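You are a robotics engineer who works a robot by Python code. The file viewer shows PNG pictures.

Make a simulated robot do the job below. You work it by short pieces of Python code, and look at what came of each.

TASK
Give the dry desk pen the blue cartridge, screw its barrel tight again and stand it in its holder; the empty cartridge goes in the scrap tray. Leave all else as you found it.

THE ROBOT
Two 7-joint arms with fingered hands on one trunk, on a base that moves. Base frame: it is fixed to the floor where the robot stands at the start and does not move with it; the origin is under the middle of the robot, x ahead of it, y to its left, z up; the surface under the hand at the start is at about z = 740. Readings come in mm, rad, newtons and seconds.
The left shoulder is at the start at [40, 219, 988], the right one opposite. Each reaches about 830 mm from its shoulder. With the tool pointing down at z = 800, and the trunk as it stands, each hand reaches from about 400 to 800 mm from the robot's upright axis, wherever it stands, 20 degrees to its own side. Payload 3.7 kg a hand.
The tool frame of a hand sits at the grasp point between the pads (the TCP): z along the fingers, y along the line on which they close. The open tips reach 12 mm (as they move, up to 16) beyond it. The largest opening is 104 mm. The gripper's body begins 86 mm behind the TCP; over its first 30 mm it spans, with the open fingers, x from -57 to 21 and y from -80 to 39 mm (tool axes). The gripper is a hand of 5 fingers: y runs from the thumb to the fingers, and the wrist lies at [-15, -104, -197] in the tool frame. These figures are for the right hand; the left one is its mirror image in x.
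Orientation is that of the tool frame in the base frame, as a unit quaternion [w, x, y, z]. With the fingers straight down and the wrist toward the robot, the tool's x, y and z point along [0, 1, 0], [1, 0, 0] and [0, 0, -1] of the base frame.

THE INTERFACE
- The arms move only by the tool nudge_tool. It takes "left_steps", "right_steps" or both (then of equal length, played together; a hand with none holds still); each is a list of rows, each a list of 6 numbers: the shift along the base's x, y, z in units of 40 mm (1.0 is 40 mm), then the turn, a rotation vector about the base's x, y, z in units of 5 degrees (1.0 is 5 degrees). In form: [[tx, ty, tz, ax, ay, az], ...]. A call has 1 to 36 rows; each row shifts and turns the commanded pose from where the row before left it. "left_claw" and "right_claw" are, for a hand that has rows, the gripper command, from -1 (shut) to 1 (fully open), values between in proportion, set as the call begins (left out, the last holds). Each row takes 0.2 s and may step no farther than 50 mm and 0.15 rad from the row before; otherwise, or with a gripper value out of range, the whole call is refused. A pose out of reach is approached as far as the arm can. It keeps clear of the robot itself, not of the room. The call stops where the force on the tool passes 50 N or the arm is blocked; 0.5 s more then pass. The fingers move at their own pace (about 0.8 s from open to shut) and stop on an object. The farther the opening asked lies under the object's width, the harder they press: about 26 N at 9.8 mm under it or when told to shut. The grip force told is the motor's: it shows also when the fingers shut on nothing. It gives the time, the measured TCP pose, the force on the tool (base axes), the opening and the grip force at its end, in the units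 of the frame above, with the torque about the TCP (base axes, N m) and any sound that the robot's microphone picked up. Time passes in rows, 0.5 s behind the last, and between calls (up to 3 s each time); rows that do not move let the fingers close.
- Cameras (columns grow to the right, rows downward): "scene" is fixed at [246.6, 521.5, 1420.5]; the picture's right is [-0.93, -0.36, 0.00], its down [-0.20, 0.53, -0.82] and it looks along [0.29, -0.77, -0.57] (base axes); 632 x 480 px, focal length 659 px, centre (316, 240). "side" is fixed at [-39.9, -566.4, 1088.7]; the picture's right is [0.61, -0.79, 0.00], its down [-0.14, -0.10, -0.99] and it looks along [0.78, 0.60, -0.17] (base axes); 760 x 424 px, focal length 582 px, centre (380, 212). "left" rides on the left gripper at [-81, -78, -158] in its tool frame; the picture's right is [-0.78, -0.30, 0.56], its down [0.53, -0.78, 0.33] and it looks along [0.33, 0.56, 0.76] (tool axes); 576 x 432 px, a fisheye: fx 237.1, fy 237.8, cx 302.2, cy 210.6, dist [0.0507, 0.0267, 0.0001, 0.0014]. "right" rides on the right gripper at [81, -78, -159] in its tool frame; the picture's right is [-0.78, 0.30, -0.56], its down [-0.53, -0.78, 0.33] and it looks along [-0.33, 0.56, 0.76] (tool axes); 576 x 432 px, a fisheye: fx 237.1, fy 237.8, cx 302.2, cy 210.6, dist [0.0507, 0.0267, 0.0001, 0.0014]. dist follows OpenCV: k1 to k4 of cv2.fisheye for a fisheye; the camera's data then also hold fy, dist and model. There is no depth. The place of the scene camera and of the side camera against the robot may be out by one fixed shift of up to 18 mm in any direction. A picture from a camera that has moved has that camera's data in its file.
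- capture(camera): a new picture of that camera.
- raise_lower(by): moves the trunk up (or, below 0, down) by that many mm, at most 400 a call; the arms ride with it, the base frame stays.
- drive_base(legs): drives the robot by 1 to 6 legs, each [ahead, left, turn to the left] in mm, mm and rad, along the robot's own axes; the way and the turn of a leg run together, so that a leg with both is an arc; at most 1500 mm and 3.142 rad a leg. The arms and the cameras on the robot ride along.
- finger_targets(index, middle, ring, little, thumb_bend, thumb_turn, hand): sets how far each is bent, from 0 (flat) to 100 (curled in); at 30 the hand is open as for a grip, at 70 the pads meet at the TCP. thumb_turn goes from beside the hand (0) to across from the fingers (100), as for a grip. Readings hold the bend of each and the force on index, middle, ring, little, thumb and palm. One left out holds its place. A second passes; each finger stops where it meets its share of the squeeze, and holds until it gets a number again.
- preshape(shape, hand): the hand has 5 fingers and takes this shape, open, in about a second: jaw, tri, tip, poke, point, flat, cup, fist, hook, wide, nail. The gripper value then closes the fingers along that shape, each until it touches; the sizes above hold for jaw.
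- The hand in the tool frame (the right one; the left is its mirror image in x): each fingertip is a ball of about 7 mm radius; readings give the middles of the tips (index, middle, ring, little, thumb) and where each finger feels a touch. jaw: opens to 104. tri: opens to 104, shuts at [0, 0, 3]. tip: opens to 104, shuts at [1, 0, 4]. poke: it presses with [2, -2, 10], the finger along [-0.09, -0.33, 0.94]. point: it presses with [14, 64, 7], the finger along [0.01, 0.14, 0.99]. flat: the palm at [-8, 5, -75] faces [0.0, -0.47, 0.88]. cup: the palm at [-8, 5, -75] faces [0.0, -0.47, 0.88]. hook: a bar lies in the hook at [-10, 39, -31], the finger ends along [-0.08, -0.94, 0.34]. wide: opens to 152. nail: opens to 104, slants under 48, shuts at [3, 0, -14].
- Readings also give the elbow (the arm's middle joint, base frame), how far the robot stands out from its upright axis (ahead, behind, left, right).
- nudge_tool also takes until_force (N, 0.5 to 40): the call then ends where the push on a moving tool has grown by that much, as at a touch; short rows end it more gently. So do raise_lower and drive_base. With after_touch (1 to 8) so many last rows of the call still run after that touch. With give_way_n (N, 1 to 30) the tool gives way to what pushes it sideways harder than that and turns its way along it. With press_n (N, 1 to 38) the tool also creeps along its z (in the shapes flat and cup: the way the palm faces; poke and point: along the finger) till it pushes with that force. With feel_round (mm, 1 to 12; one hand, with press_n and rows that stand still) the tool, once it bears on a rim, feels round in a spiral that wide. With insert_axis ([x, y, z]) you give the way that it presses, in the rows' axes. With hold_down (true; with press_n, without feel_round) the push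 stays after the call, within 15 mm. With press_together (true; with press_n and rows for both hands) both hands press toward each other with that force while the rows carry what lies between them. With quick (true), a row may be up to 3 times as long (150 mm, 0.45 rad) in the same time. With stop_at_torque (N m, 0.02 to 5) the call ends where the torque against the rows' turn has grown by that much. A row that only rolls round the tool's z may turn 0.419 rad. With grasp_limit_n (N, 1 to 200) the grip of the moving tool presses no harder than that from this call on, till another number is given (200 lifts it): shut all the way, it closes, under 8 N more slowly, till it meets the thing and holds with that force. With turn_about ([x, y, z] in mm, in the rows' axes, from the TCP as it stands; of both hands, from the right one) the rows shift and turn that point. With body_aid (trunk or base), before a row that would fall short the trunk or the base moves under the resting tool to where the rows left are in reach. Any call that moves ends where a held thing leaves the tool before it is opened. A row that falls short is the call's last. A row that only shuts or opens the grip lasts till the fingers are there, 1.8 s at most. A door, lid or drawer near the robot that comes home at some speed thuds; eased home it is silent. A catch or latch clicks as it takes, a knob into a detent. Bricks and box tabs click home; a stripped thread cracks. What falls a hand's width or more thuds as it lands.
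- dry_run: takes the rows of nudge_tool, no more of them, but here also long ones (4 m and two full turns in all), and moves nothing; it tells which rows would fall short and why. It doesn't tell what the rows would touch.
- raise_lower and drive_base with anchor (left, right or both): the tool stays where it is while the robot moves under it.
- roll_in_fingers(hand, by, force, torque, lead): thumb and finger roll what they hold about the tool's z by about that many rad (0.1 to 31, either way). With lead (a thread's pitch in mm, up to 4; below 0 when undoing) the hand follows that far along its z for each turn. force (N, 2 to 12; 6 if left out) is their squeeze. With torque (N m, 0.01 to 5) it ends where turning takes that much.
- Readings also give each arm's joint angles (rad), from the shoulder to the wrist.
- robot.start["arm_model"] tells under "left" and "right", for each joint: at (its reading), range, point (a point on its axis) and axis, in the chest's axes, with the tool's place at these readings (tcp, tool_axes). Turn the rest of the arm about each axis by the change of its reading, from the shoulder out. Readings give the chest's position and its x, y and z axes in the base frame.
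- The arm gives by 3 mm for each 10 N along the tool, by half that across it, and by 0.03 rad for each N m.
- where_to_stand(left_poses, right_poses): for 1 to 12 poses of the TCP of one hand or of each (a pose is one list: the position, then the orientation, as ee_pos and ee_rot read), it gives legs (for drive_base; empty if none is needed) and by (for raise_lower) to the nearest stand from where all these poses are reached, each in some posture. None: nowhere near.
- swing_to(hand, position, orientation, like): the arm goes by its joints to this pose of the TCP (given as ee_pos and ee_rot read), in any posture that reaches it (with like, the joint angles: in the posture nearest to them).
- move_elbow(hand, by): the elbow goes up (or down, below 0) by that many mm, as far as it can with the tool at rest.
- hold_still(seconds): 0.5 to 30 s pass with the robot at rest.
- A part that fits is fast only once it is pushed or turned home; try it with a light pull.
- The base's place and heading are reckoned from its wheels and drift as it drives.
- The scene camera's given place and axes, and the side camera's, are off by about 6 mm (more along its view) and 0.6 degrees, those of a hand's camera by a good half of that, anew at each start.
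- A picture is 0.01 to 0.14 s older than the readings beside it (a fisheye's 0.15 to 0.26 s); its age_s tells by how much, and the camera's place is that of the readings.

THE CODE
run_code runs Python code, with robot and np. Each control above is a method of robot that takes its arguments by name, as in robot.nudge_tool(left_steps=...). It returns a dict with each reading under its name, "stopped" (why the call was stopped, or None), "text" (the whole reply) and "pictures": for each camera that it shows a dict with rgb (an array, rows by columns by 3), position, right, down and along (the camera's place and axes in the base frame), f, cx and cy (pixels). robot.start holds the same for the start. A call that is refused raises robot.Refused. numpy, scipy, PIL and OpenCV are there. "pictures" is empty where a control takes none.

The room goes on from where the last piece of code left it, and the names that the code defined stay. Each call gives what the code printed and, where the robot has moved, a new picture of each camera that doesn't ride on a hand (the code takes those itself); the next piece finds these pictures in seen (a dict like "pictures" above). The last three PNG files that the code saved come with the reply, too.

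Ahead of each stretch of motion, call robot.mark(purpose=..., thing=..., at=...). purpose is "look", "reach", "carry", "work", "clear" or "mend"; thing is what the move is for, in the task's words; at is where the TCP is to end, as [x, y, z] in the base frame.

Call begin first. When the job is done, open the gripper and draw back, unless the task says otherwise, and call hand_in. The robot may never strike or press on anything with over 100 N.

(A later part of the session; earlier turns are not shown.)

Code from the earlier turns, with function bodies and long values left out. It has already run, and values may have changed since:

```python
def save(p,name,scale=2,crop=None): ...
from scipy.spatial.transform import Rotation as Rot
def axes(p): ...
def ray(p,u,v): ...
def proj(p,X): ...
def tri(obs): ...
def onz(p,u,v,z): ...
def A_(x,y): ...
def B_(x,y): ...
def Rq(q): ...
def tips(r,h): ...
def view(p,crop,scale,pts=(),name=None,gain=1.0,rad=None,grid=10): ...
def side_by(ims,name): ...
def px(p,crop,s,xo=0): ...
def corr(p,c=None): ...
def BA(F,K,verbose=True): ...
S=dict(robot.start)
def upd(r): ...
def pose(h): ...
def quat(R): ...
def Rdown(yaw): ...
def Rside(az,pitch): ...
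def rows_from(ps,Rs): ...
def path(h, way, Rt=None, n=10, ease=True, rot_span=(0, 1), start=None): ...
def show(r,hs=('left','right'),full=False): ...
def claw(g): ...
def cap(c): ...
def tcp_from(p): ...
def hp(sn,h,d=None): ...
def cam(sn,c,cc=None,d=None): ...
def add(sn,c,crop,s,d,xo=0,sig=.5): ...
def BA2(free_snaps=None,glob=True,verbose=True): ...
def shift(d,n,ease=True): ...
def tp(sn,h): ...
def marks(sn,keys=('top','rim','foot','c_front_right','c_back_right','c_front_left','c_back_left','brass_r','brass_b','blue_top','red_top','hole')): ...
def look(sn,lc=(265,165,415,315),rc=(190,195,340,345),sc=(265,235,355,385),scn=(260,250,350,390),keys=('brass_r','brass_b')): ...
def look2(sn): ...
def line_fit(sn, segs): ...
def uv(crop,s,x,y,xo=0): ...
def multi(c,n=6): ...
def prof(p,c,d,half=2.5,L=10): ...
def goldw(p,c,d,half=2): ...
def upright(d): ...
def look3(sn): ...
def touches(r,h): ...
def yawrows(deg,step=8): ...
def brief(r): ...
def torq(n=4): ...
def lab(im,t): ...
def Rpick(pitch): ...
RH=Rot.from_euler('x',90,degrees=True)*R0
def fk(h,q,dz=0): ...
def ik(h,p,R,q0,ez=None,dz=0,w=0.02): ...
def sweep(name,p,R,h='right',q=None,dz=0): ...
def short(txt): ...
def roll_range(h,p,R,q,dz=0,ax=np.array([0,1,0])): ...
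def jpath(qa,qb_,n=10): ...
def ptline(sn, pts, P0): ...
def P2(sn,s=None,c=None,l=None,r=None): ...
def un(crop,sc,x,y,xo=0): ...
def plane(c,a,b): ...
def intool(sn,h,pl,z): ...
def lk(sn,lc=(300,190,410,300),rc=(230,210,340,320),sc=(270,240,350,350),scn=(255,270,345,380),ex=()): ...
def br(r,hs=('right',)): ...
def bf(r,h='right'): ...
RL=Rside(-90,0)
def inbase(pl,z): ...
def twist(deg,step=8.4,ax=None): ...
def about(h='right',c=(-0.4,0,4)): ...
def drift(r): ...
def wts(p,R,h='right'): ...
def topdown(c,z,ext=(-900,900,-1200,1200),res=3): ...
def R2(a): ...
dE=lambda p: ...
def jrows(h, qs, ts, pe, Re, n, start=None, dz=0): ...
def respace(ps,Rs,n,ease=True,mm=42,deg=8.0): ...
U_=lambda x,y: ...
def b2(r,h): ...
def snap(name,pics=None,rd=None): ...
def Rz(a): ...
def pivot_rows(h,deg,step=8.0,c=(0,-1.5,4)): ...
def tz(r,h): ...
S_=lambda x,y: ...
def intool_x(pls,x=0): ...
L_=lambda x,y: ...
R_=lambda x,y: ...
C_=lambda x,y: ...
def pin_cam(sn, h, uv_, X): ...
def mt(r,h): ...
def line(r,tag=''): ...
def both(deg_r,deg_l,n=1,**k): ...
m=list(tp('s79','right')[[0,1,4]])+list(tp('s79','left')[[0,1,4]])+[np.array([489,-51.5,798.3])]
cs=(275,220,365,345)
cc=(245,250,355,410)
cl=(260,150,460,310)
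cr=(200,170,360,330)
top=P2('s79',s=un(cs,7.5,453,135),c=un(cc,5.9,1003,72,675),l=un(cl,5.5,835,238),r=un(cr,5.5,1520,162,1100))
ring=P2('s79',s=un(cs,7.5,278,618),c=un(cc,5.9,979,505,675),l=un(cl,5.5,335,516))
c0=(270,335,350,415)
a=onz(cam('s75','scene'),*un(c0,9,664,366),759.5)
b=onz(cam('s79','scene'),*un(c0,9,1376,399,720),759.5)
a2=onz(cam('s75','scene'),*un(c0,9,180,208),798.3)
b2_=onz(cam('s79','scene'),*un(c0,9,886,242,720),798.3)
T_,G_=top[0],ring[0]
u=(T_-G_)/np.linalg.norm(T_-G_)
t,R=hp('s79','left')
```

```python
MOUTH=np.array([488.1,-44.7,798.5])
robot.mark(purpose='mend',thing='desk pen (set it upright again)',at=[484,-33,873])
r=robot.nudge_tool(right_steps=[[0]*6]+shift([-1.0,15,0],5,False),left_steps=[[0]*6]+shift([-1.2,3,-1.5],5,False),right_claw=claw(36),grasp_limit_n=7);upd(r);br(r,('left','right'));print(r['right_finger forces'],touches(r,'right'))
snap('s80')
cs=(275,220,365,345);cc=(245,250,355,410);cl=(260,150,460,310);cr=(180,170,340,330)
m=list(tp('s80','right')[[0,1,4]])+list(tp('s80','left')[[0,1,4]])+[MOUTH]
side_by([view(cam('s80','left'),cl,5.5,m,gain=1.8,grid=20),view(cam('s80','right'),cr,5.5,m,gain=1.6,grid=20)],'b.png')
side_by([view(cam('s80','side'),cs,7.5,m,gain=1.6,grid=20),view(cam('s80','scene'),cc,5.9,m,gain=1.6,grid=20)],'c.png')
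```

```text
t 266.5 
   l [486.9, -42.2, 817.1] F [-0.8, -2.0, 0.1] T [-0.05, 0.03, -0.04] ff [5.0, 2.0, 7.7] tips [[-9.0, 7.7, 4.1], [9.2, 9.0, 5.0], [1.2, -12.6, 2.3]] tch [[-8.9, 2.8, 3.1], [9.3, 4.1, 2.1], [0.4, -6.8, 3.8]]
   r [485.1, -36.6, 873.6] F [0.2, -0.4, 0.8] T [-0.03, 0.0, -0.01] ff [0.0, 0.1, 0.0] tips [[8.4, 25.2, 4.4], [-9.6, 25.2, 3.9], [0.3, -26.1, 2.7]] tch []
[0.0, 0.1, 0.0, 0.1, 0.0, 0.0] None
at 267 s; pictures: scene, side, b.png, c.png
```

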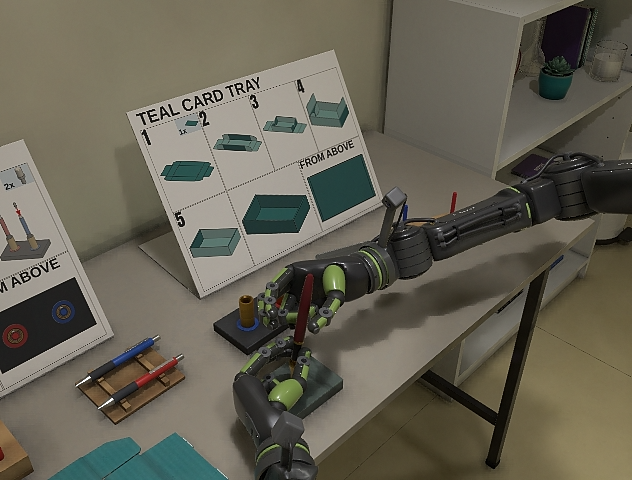

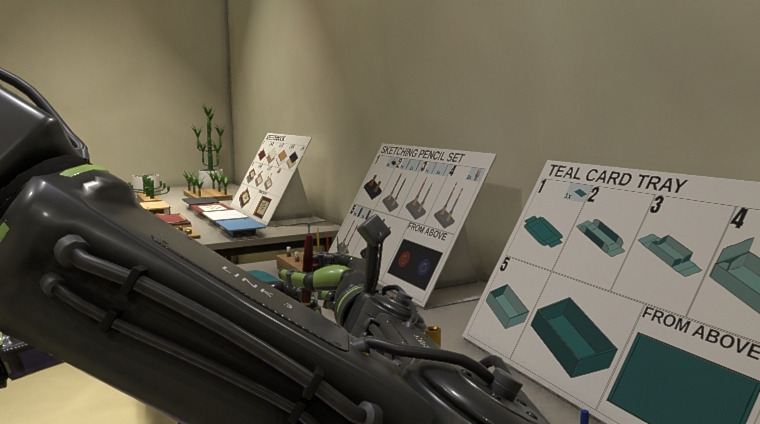

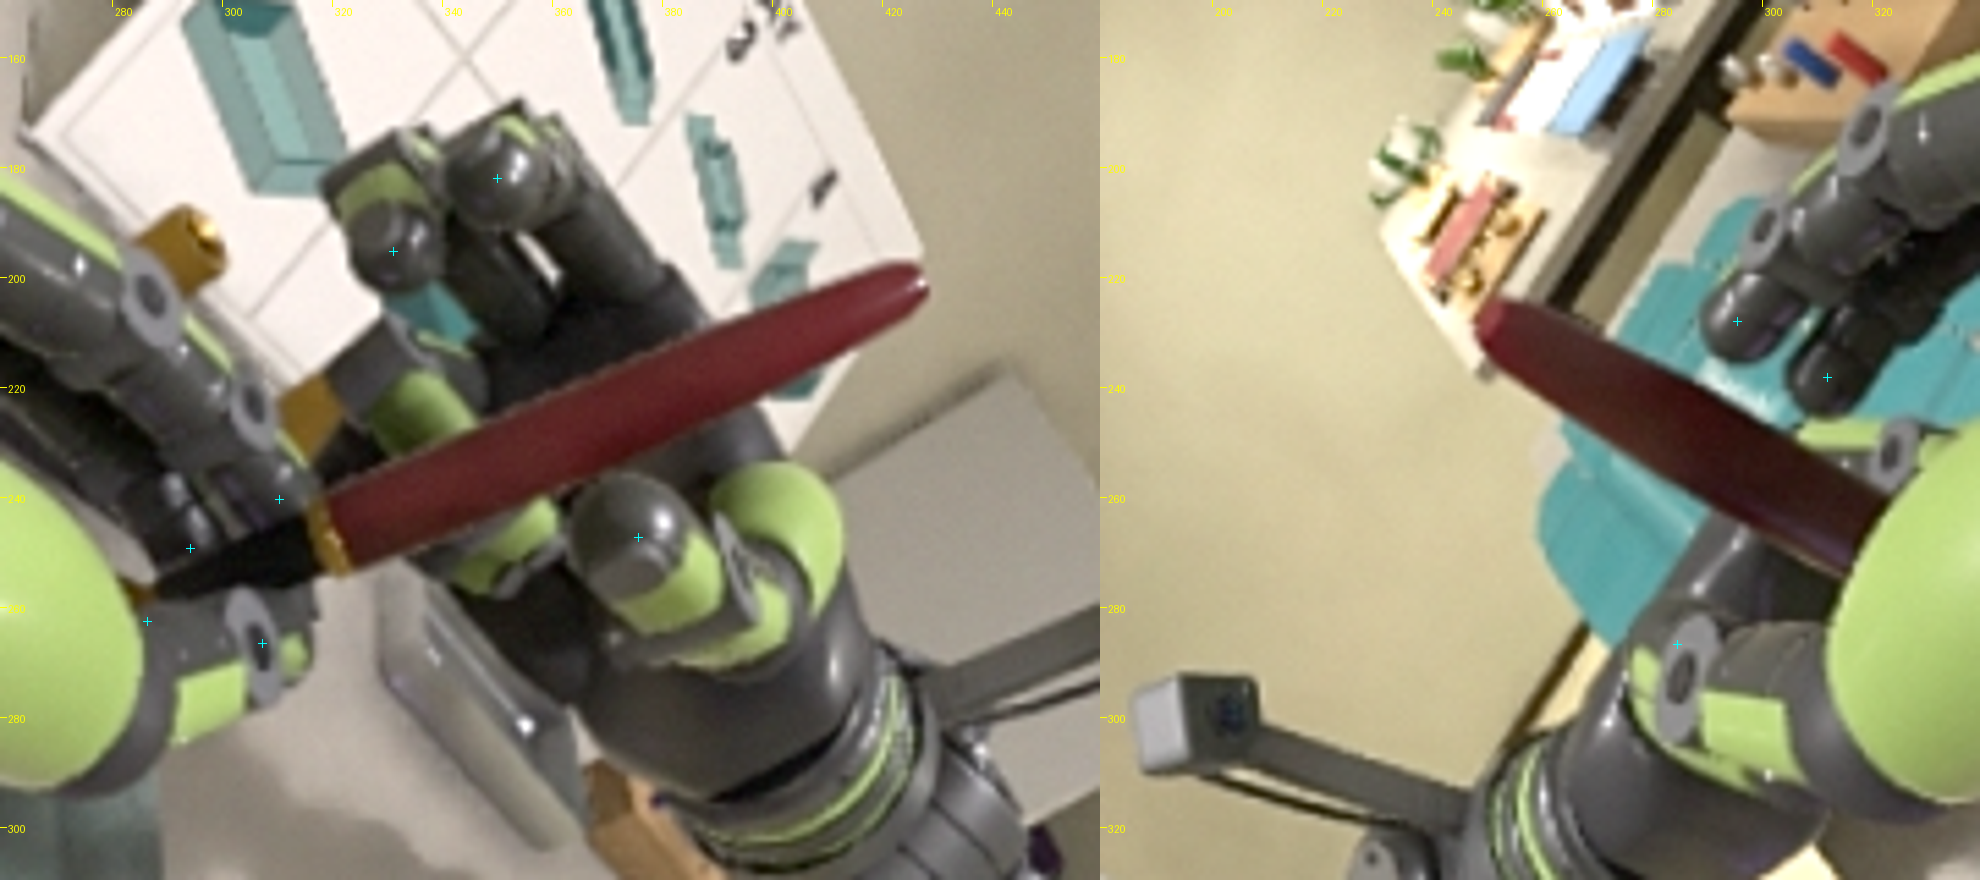

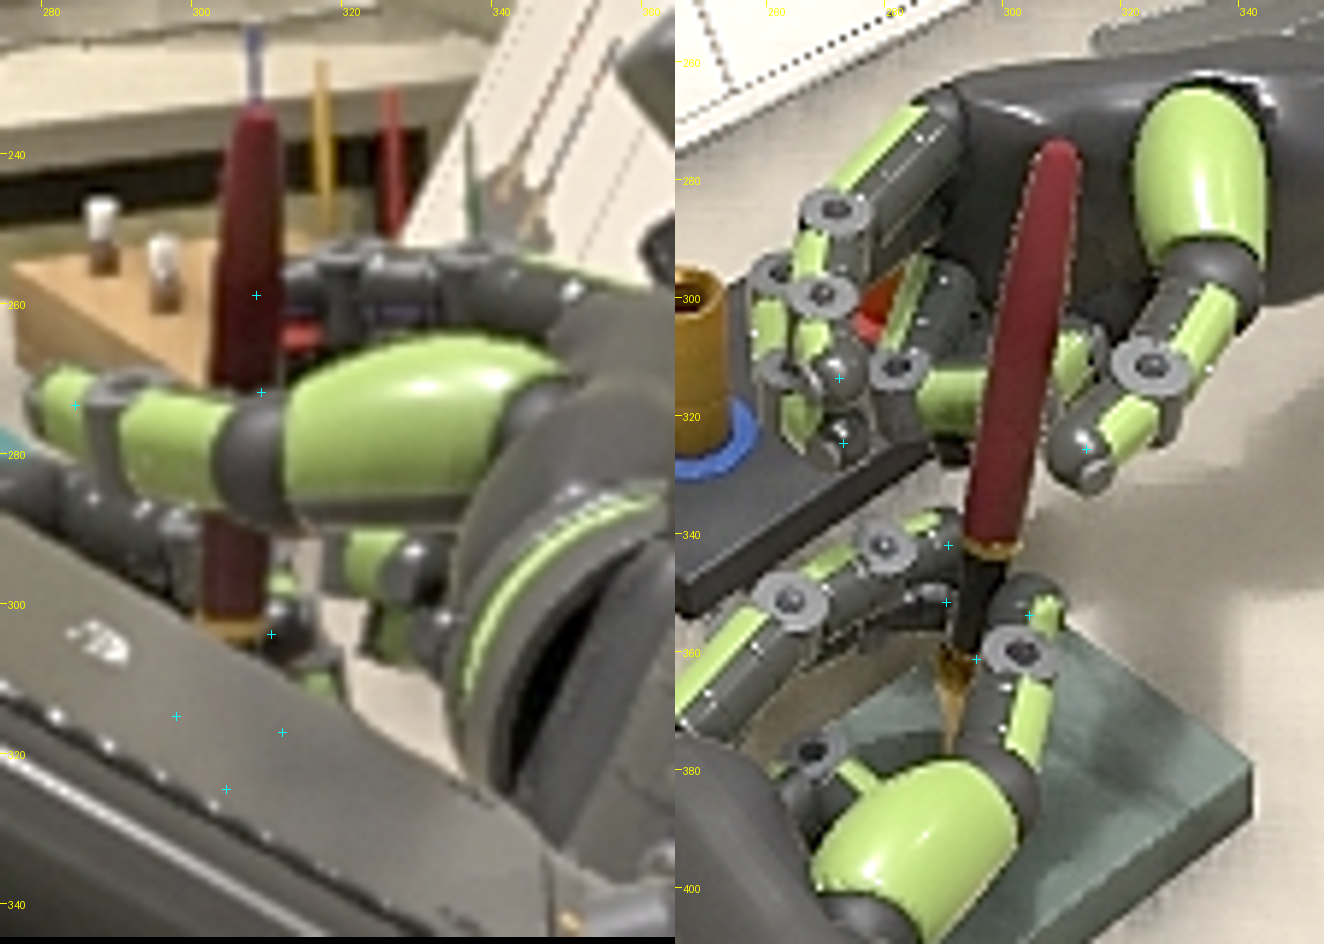

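```python
def axis(sn,T_,G_):
    u=(T_-G_)/np.linalg.norm(T_-G_);print('top',T_,'ring',G_,'u',u.round(3),'lean',np.degrees(np.arccos(u[2])).round(1),'len',np.linalg.norm(T_-G_).round(1))
    print('sec end',(G_-27*u).round(1),'nib',(G_-45*u).round(1))
    for h in('right','left'):
        t,R=hp(sn,h);a=R.inv().apply(G_-t);v=R.inv().apply(u)
        print(h,t.round(1),'axis in tool at x=-25,-9,0,9:',[(a+v*(x-a[0])/v[0]).round(1).tolist() for x in(-25,-9,0,9)])
    return u
top=P2('s80',s=un(cs,7.5,256,108),c=un(cc,5.9,1060,148,675),l=un(cl,5.5,918,279),r=un(cr,5.5,1492,320,1100))
ring=P2('s80',s=un(cs,7.5,233,626),c=un(cc,5.9,993,543,675),l=un(cl,5.5,330,535))
print(top,ring);u=axis('s80',top[0],ring[0]);print(tp('s80','left').round(1))
```

```text
(array([477.4, -66.2, 924.7]), [1.3, 0.4, 0.8, 0.7]) (array([486.1, -49.1, 830.3]), [0.3, 0.7, 0.9])
top [477.4 -66.2 924.7] ring [486.1 -49.1 830.3] u [-0.09  -0.178  0.98 ] lean 11.5 len 96.3
sec end [488.5 -44.3 803.8] nib [490.2 -41.1 786.2]
right [486.8 -38.5 873.3] axis in tool at x=-25,-9,0,9: [[-25.0, -3.6, -13.5], [-9.0, -5.4, -16.3], [0.0, -6.4, -17.9], [9.0, -7.4, -19.5]]
left [488.6 -44.1 816.8] axis in tool at x=-25,-9,0,9: [[-25.0, -2.8, 7.4], [-9.0, -1.7, 4.4], [0.0, -1.0, 2.7], [9.0, -0.3, 1.0]]
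[[495.9 -48.9 825.8]
 [497.1 -49.9 807.6]
 [490.6  22.2 791.3]
 [490.6  26.7 779.6]
 [475.8 -45.2 815.6]]
at 267 s; pictures: none, as the robot has not moved
```

```python
p,R=pose('right');dv=R.apply([0,-5.1,-21.2]);dv[2]=0
r=robot.nudge_tool(right_steps=shift(dv,4),right_claw=claw(22));upd(r)
r=robot.nudge_tool(right_steps=[[0]*6]*2,right_claw=-1,grasp_limit_n=7);upd(r);br(r,('left','right'))
if r['right_finger_force']<5:
    r=robot.nudge_tool(right_steps=[[0]*6]*2);upd(r);br(r,('left','right'))
if abs(mt(r,'right')-3.4)<1.3:
    r=robot.nudge_tool(left_steps=[[0]*6]*2,left_claw=claw(30));upd(r);br(r,('left','right'))
def lk2(sn,cs_=None,cc_=None,cl_=None,cr_=None,ex=()):
    snap(sn)
    m=list(tp(sn,'right')[[0,1,4]])+list(tp(sn,'left')[[0,1,4]])+[MOUTH]+list(ex)
    side_by([view(cam(sn,'left'),cl,5.5,m,gain=1.8,grid=20),view(cam(sn,'right'),cr,5.5,m,gain=1.6,grid=20)],'b.png')
    side_by([view(cam(sn,'side'),cs,7.5,m,gain=1.6,grid=20),view(cam(sn,'scene'),cc,5.9,m,gain=1.6,grid=20)],'c.png')
lk2('s81')
```

```text
t 269.2 
   l [487.1, -41.8, 817.2] F [-0.96, -0.42, 0.26] T [0.0, 0.0, 0.03] ff [5.6, 1.8, 7.7] tips [[-9.0, 7.7, 4.1], [8.5, 8.5, 4.7], [-0.4, -11.7, 3.0]] tch [[-9.2, 3.3, 3.5], [9.2, 4.2, 2.2], [-1.0, -7.2, 3.6]]
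   r [484.3, -58.4, 872.9] F [0.11, -0.12, 0.18] T [0.01, -0.02, -0.01] ff [2.8, 3.4, 5.9] tips [[9.7, 9.4, 4.0], [-8.1, 11.0, 4.1], [-0.1, -13.8, 3.6]] tch [[8.3, 4.8, 3.7], [-8.9, 6.1, 5.0], [1.4, -7.4, 3.6]]
t 271.3 
   l [487.1, -41.7, 817.0] F [-0.15, -0.04, -0.09] T [0.0, -0.03, -0.01] ff [0.0, 0.0, 0.0] tips [[-8.6, 22.1, 4.4], [9.0, 21.7, 4.4], [-0.2, -22.6, 3.1]] tch []
   r [484.4, -58.3, 872.8] F [0.18, -0.09, 0.24] T [0.01, -0.02, 0.01] ff [3.6, 3.3, 6.8] tips [[9.1, 8.7, 4.3], [-8.7, 11.5, 2.2], [-0.1, -13.8, 3.6]] tch [[8.3, 4.1, 3.0], [-9.4, 5.2, 3.7], [1.4, -8.8, 4.1]]
at 271 s; pictures: scene, side, b.png, c.png
```

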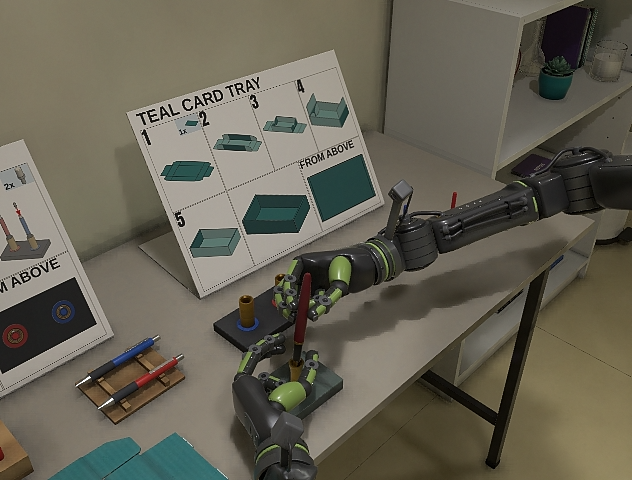

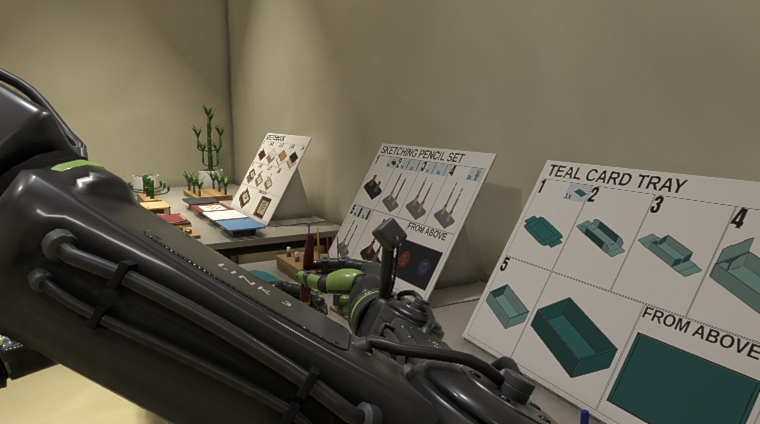

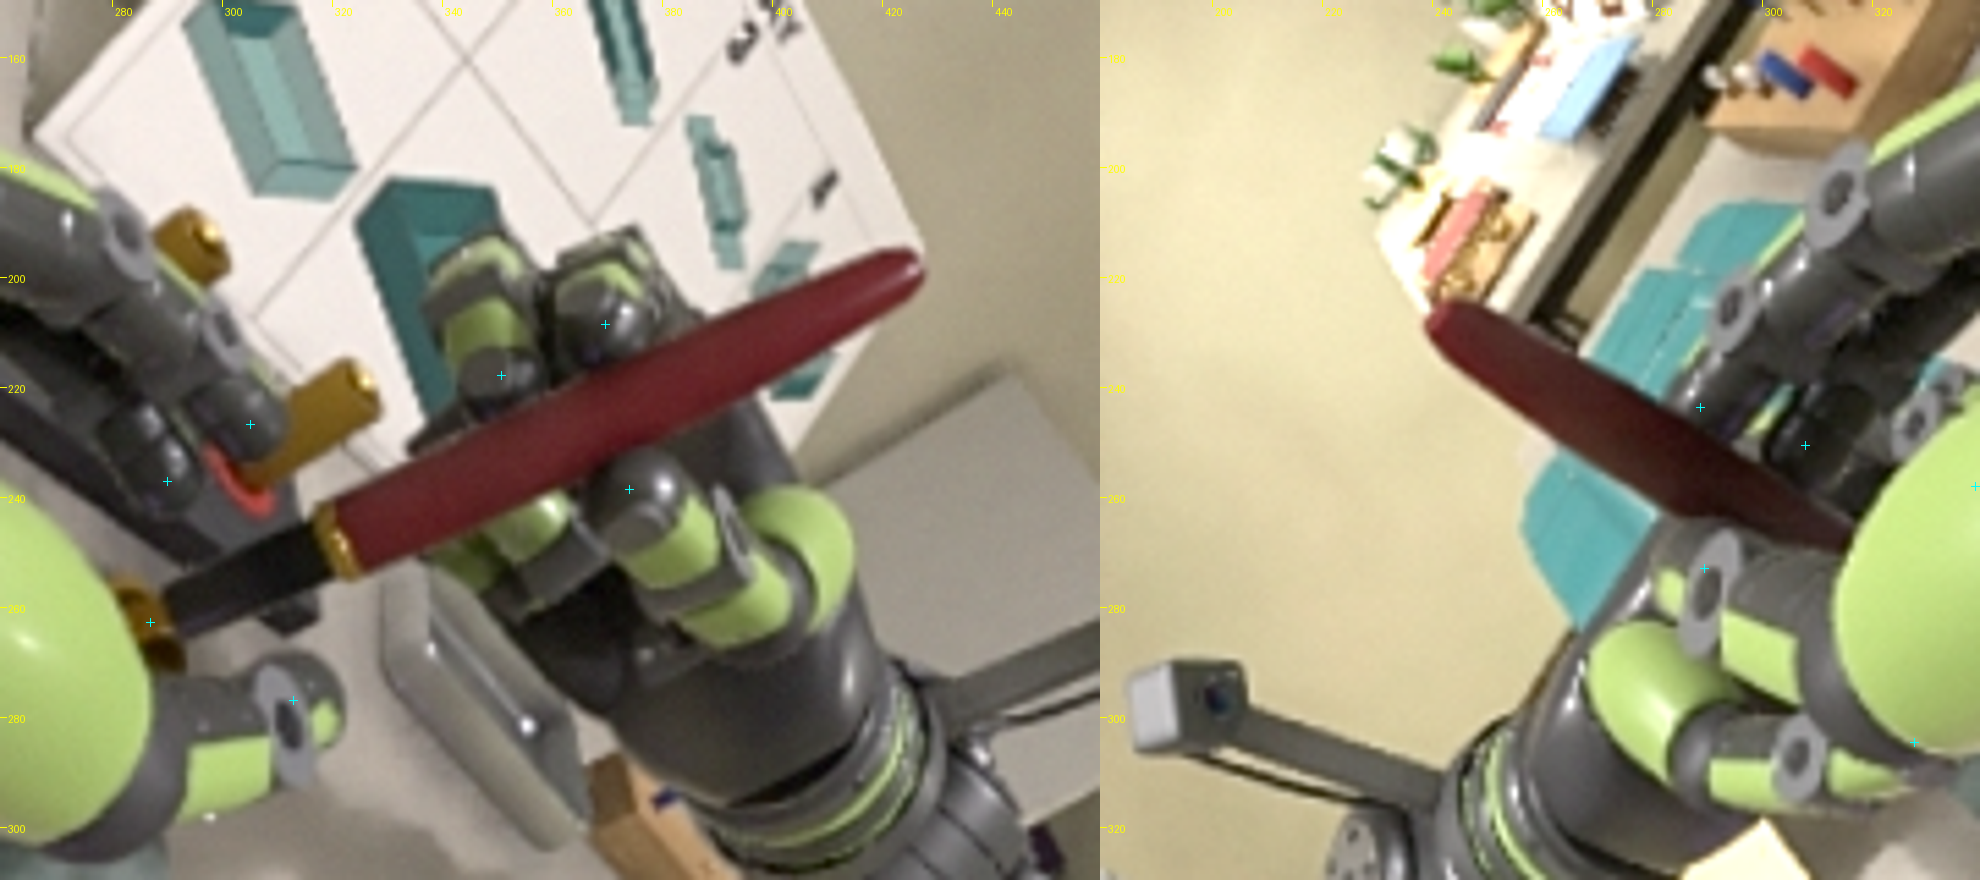

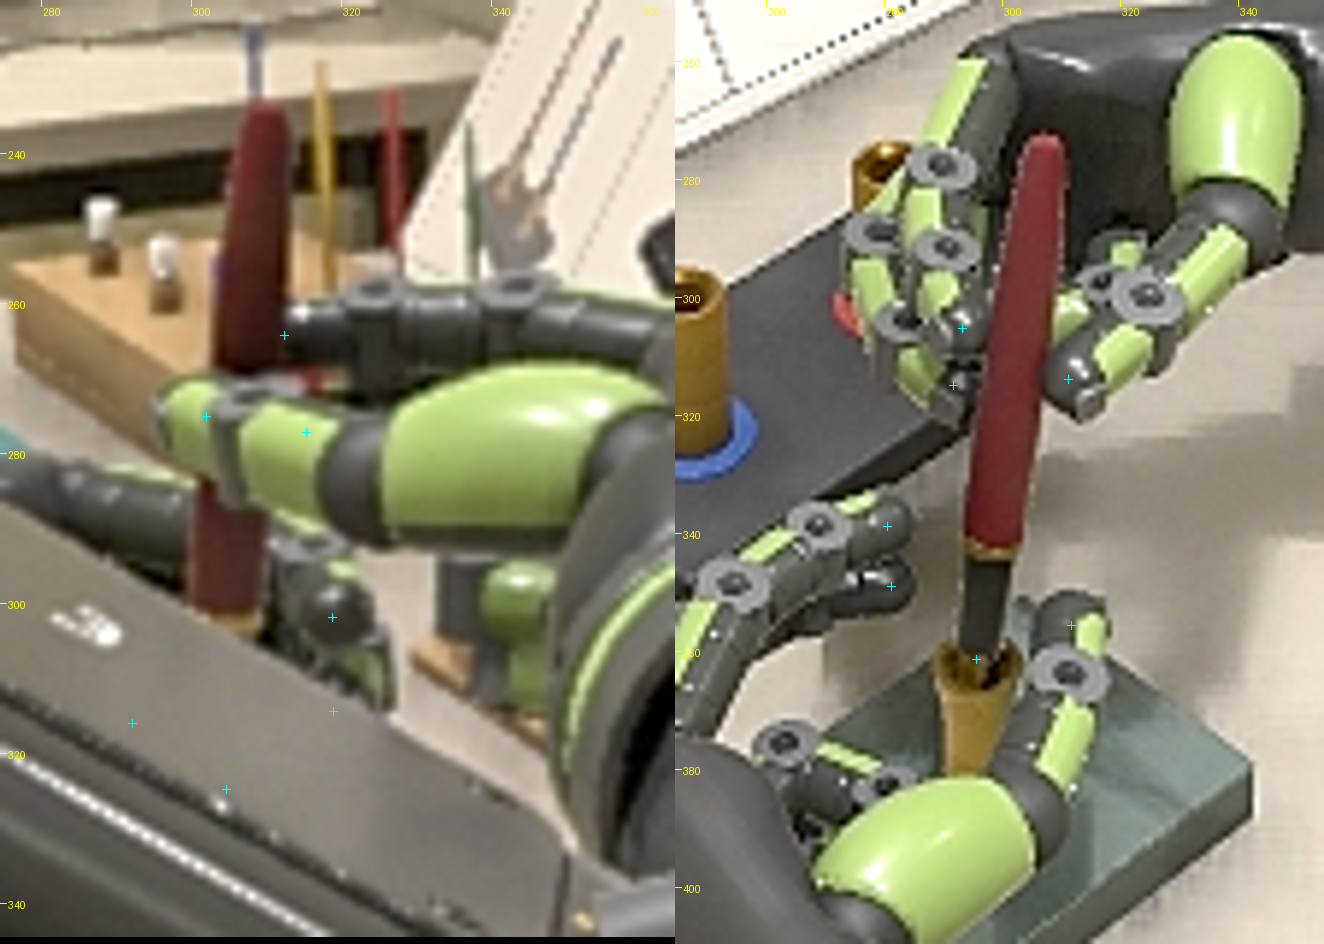

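```python
top=P2('s81',s=un(cs,7.5,267,107),c=un(cc,5.9,1045,142,675),l=un(cl,5.5,914,265),r=un(cr,5.5,1441,319,1100))
ring=P2('s81',s=un(cs,7.5,222,621),c=un(cc,5.9,992,546,675),l=un(cl,5.5,338,541))
print(top,ring);u=axis('s81',top[0],ring[0])
print(onz(cam('s81','scene'),*un(cc,5.9,977,662,675),798.3))
```

```text
(array([480.4, -66.5, 925.1]), [1.0, 0.4, 0.5, 0.8]) (array([485. , -47.5, 831.3]), [0.4, 0.6, 0.8])
top [480.4 -66.5 925.1] ring [485.  -47.5 831.3] u [-0.048 -0.198  0.979] lean 11.8 len 95.8
sec end [486.3 -42.1 804.9] nib [487.2 -38.6 787.2]
right [486.1 -60.2 872.5] axis in tool at x=-25,-9,0,9: [[-25.0, -0.9, 9.7], [-9.0, -2.1, 6.4], [0.0, -2.7, 4.6], [9.0, -3.3, 2.8]]
left [488.8 -43.6 816.7] axis in tool at x=-25,-9,0,9: [[-25.0, -3.7, 6.4], [-9.0, -3.2, 3.1], [0.0, -3.0, 1.2], [9.0, -2.7, -0.6]]
[487.8 -44.4 798.3]
at 271 s; pictures: none, as the robot has not moved
```

```python
MOUTH=np.array([487.9,-44.5,798.5])
robot.mark(purpose='mend',thing='desk pen back into its holder',at=[486,-45,852])
t,R=hp('s81','right');G=ring[0];Q=upright(u);rv=Q.as_rotvec()
nib0=G-45*u;nib1=np.array([487.9,-44.5,787.0])
n=6;ps=[];Rs=[]
for s in np.linspace(0,1,n+1):
    e=0.4*s+0.6*(3*s*s-2*s**3);Qs=Rot.from_rotvec(rv*e)
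    ps.append(nib0+(nib1-nib0)*min(1,e*1.6)+Qs.apply(t-nib0));Rs.append(Qs*R)
rr=rows_from(np.array(ps),Rs)
ll=path('left',[pose('left')[0]+[2,40,3],pose('left')[0]+[0,80,12]],RL,n=6)
r=robot.nudge_tool(right_steps=rr,left_steps=ll);upd(r);br(r,('left','right'))
lk2('s82',ex=[MOUTH+[0,0,33.5],MOUTH+[0,0,130]])
```

```text
t 272.9 
   l [490.0, 39.5, 828.3] F [0.0, -0.1, -0.9] T [0.01, 0.02, -0.01] ff [0.0, 0.0, 0.0] tips [[-8.6, 22.1, 4.4], [9.0, 21.7, 4.4], [-0.2, -22.6, 3.1]] tch []
   r [487.5, -48.6, 874.5] F [0.2, 0.0, 0.2] T [-0.01, -0.01, 0.0] ff [3.6, 3.2, 6.7] tips [[9.1, 8.7, 4.3], [-8.7, 11.5, 2.2], [-0.1, -13.8, 3.6]] tch [[7.4, 4.7, 2.8], [-8.7, 4.7, 3.8], [0.8, -8.7, 3.8]]
at 273 s; pictures: scene, side, b.png, c.png
```

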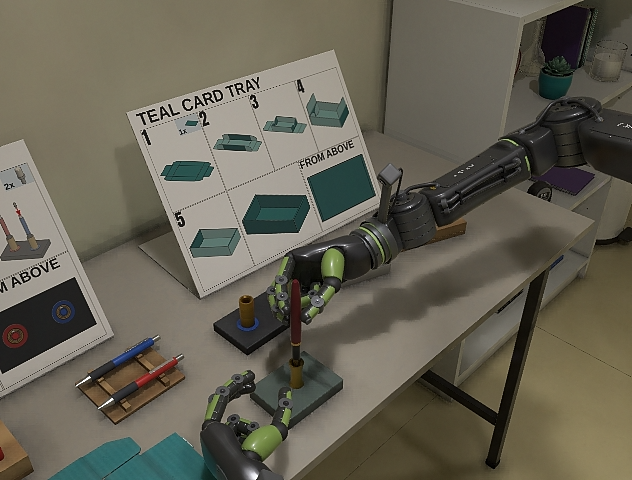

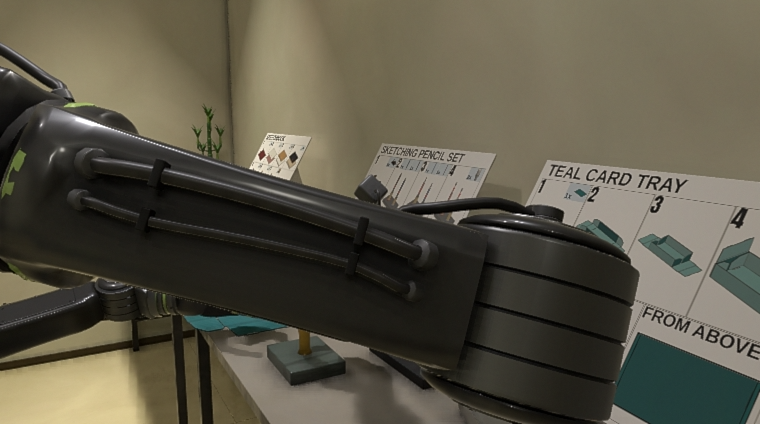

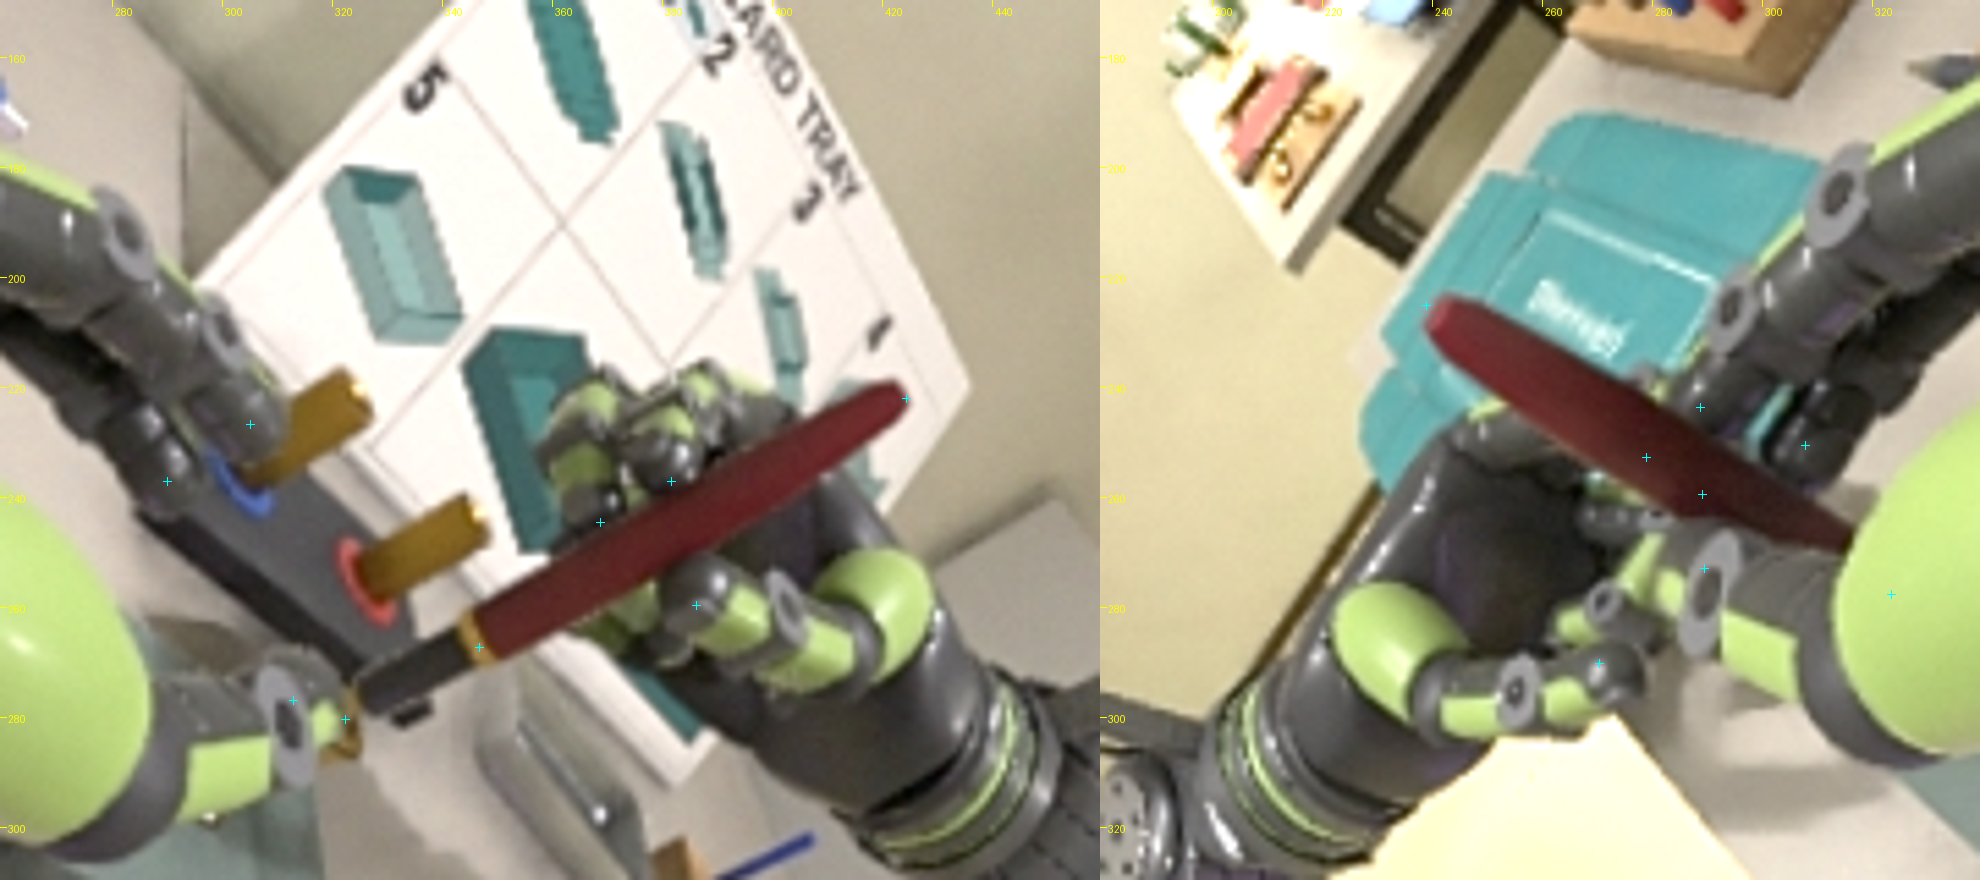

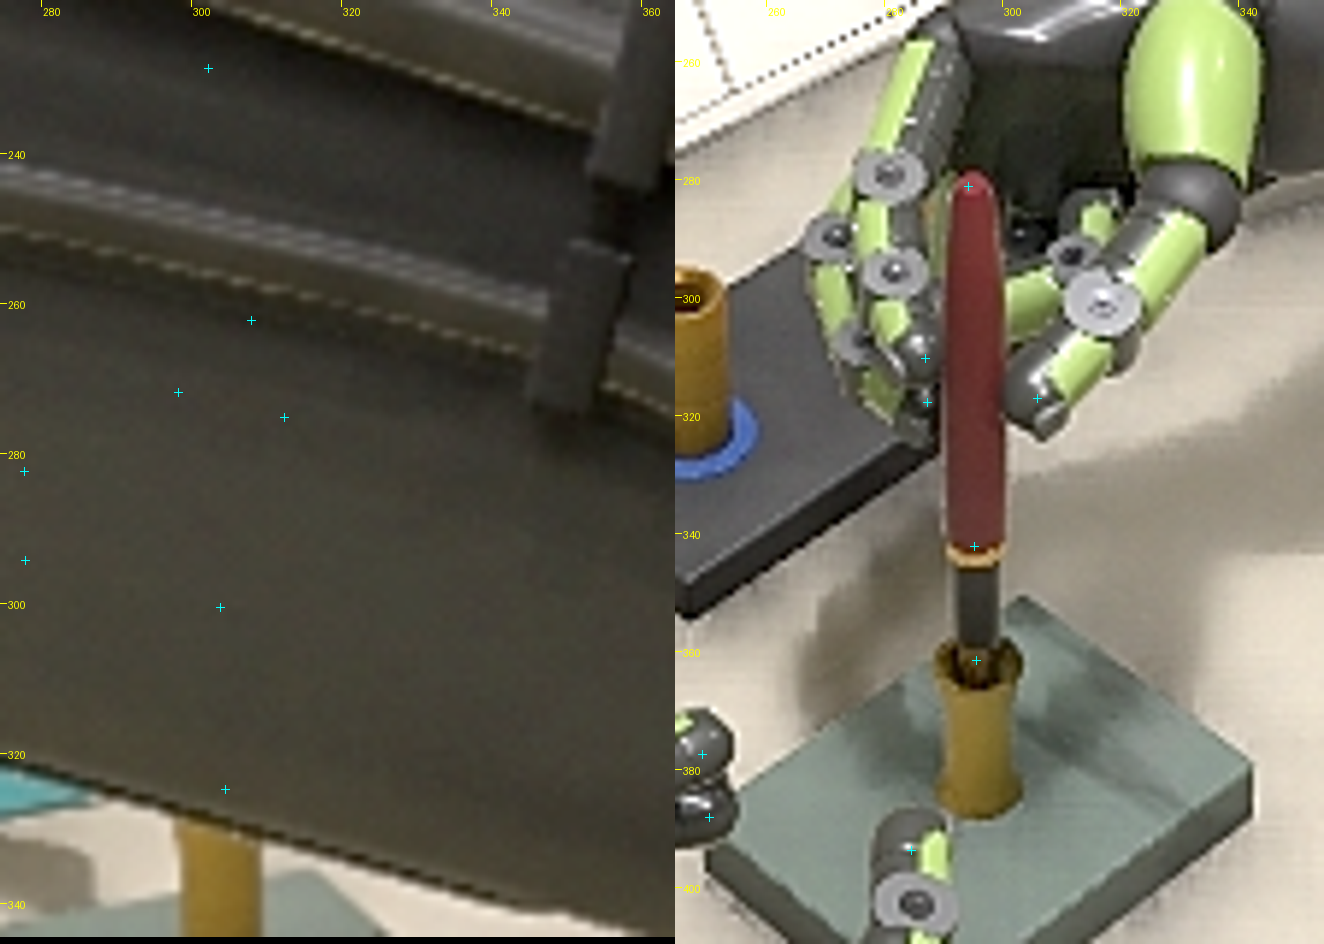

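```python
r=robot.nudge_tool(right_steps=shift([0,0,-17],4,False)+shift([0,0,-8],4,False),until_force=2.0);upd(r);br(r)
robot.mark(purpose='reach',thing='desk pen barrel (fist grip)',at=[490,-92,866])
p,R=pose('right')
rows=[[0]*6]+path('right',[p+[1,-20,4],np.array([492,-92,866])],RH,n=6)
r=robot.nudge_tool(right_steps=rows,right_claw=claw(36));upd(r)
r=robot.preshape(shape='hook',hand='right');upd(r)
print(r['right_ee_pos'],r['right_fingertips'],r['right_bend'],r['right_finger_gap'])
def lk3(sn,ex=()):
    snap(sn)
    m=list(tp(sn,'right'))+list(ex)
    side_by([view(cam(sn,'left'),(290,170,470,340),5.5,m,gain=2.0,grid=20),view(cam(sn,'right'),(170,130,430,340),4.45,m,gain=2.0,grid=20)],'b.png')
    side_by([view(cam(sn,'side'),(270,220,420,360),6.5,m,gain=1.8,grid=20),view(cam(sn,'scene'),(240,235,380,395),5.7,m,gain=1.8,grid=20)],'c.png')
lk3('s83')
```

```text
t 275.2 stopped in row 8 (right hand): the force on the tool changed by as much as was asked; the commanded pose now lies on the row's line, as far along as the tool got
   r [487.9, -47.0, 853.9] F [-0.3, 0.3, 0.4] T [-0.03, 0.02, -0.01] ff [3.5, 3.6, 6.7] tips [[9.3, 10.2, 4.3], [-8.7, 10.3, 3.1], [1.6, -14.3, 2.7]] tch [[7.5, 4.1, 2.2], [-8.7, 5.6, 4.0], [0.6, -9.2, 3.7]]
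[491.3, -91.2, 863.6] [[7.6, 32.4, -16.0], [-9.8, 37.8, -8.7], [-27.9, 33.7, -13.9], [-46.5, 25.9, -28.9], [48.9, 49.0, -42.3]] [59.0, 51.0, 54.0, 61.0, 76.0, 17.0] 40.0
at 280 s; pictures: scene, side, c.png
```

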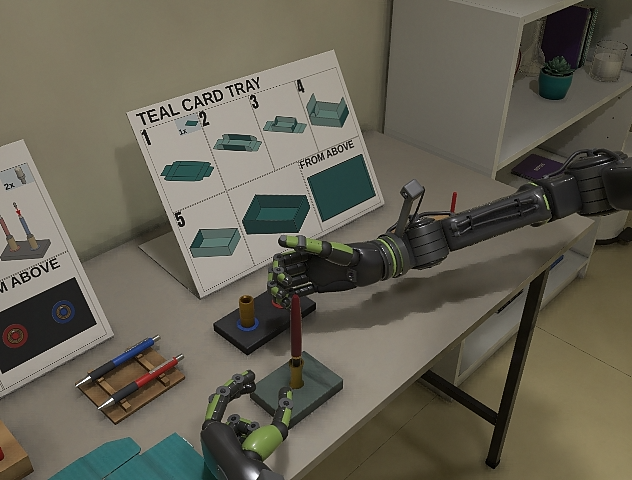

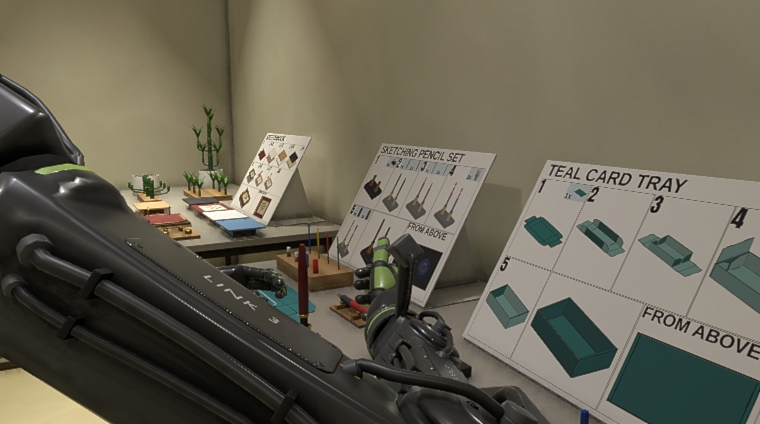

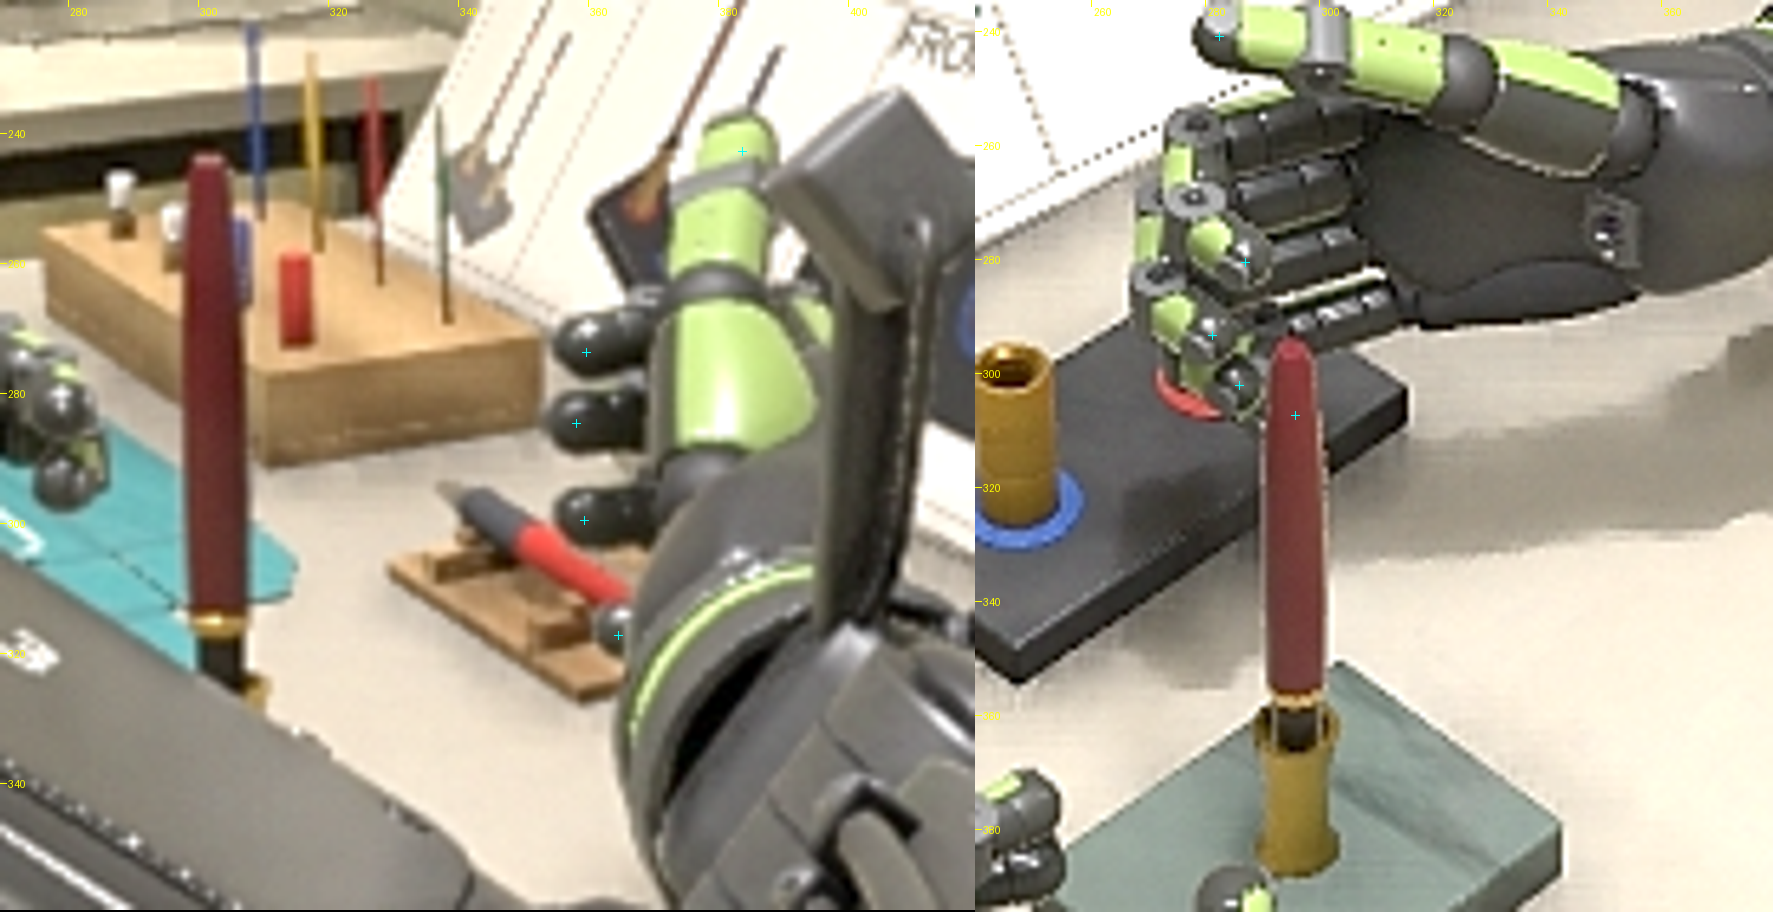

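```python
robot.mark(purpose='look',thing='right hand: width of the shut hook for the barrel',at=[491,-91,864])
r=robot.nudge_tool(right_steps=[[0]*6],right_claw=-1,grasp_limit_n=12);upd(r)
print(r['time_s'],r['right_ee_pos'],r['right_fingertips'],r['right_bend'],r['right_finger_gap'],r['right_finger_force'],r['right_finger forces'],touches(r,'right'))
snap('s84')
m=list(tp('s84','right'))
side_by([view(cam('s84','left'),(320,190,460,330),7,m,gain=2.4,grid=20),view(cam('s84','right'),(270,130,470,330),4.9,m,gain=2.4,grid=20)],'b.png')
view(cam('s84','scene'),(260,225,370,325),10,m,gain=2.0,grid=20,name='c.png')
```

```text
282.9 [491.3, -91.2, 863.6] [[8.0, 3.3, -54.3], [-10.3, 3.3, -49.7], [-27.4, 0.0, -54.0], [-44.1, -1.5, -57.5], [39.0, 52.6, -42.9]] [96.0, 94.0, 94.0, 92.0, 81.0, 13.0] 3.1 12.3 [0.0, 0.0, 0.0, 0.0, 0.1, 0.1] None
at 283 s; pictures: scene, side, b.png, c.png
```

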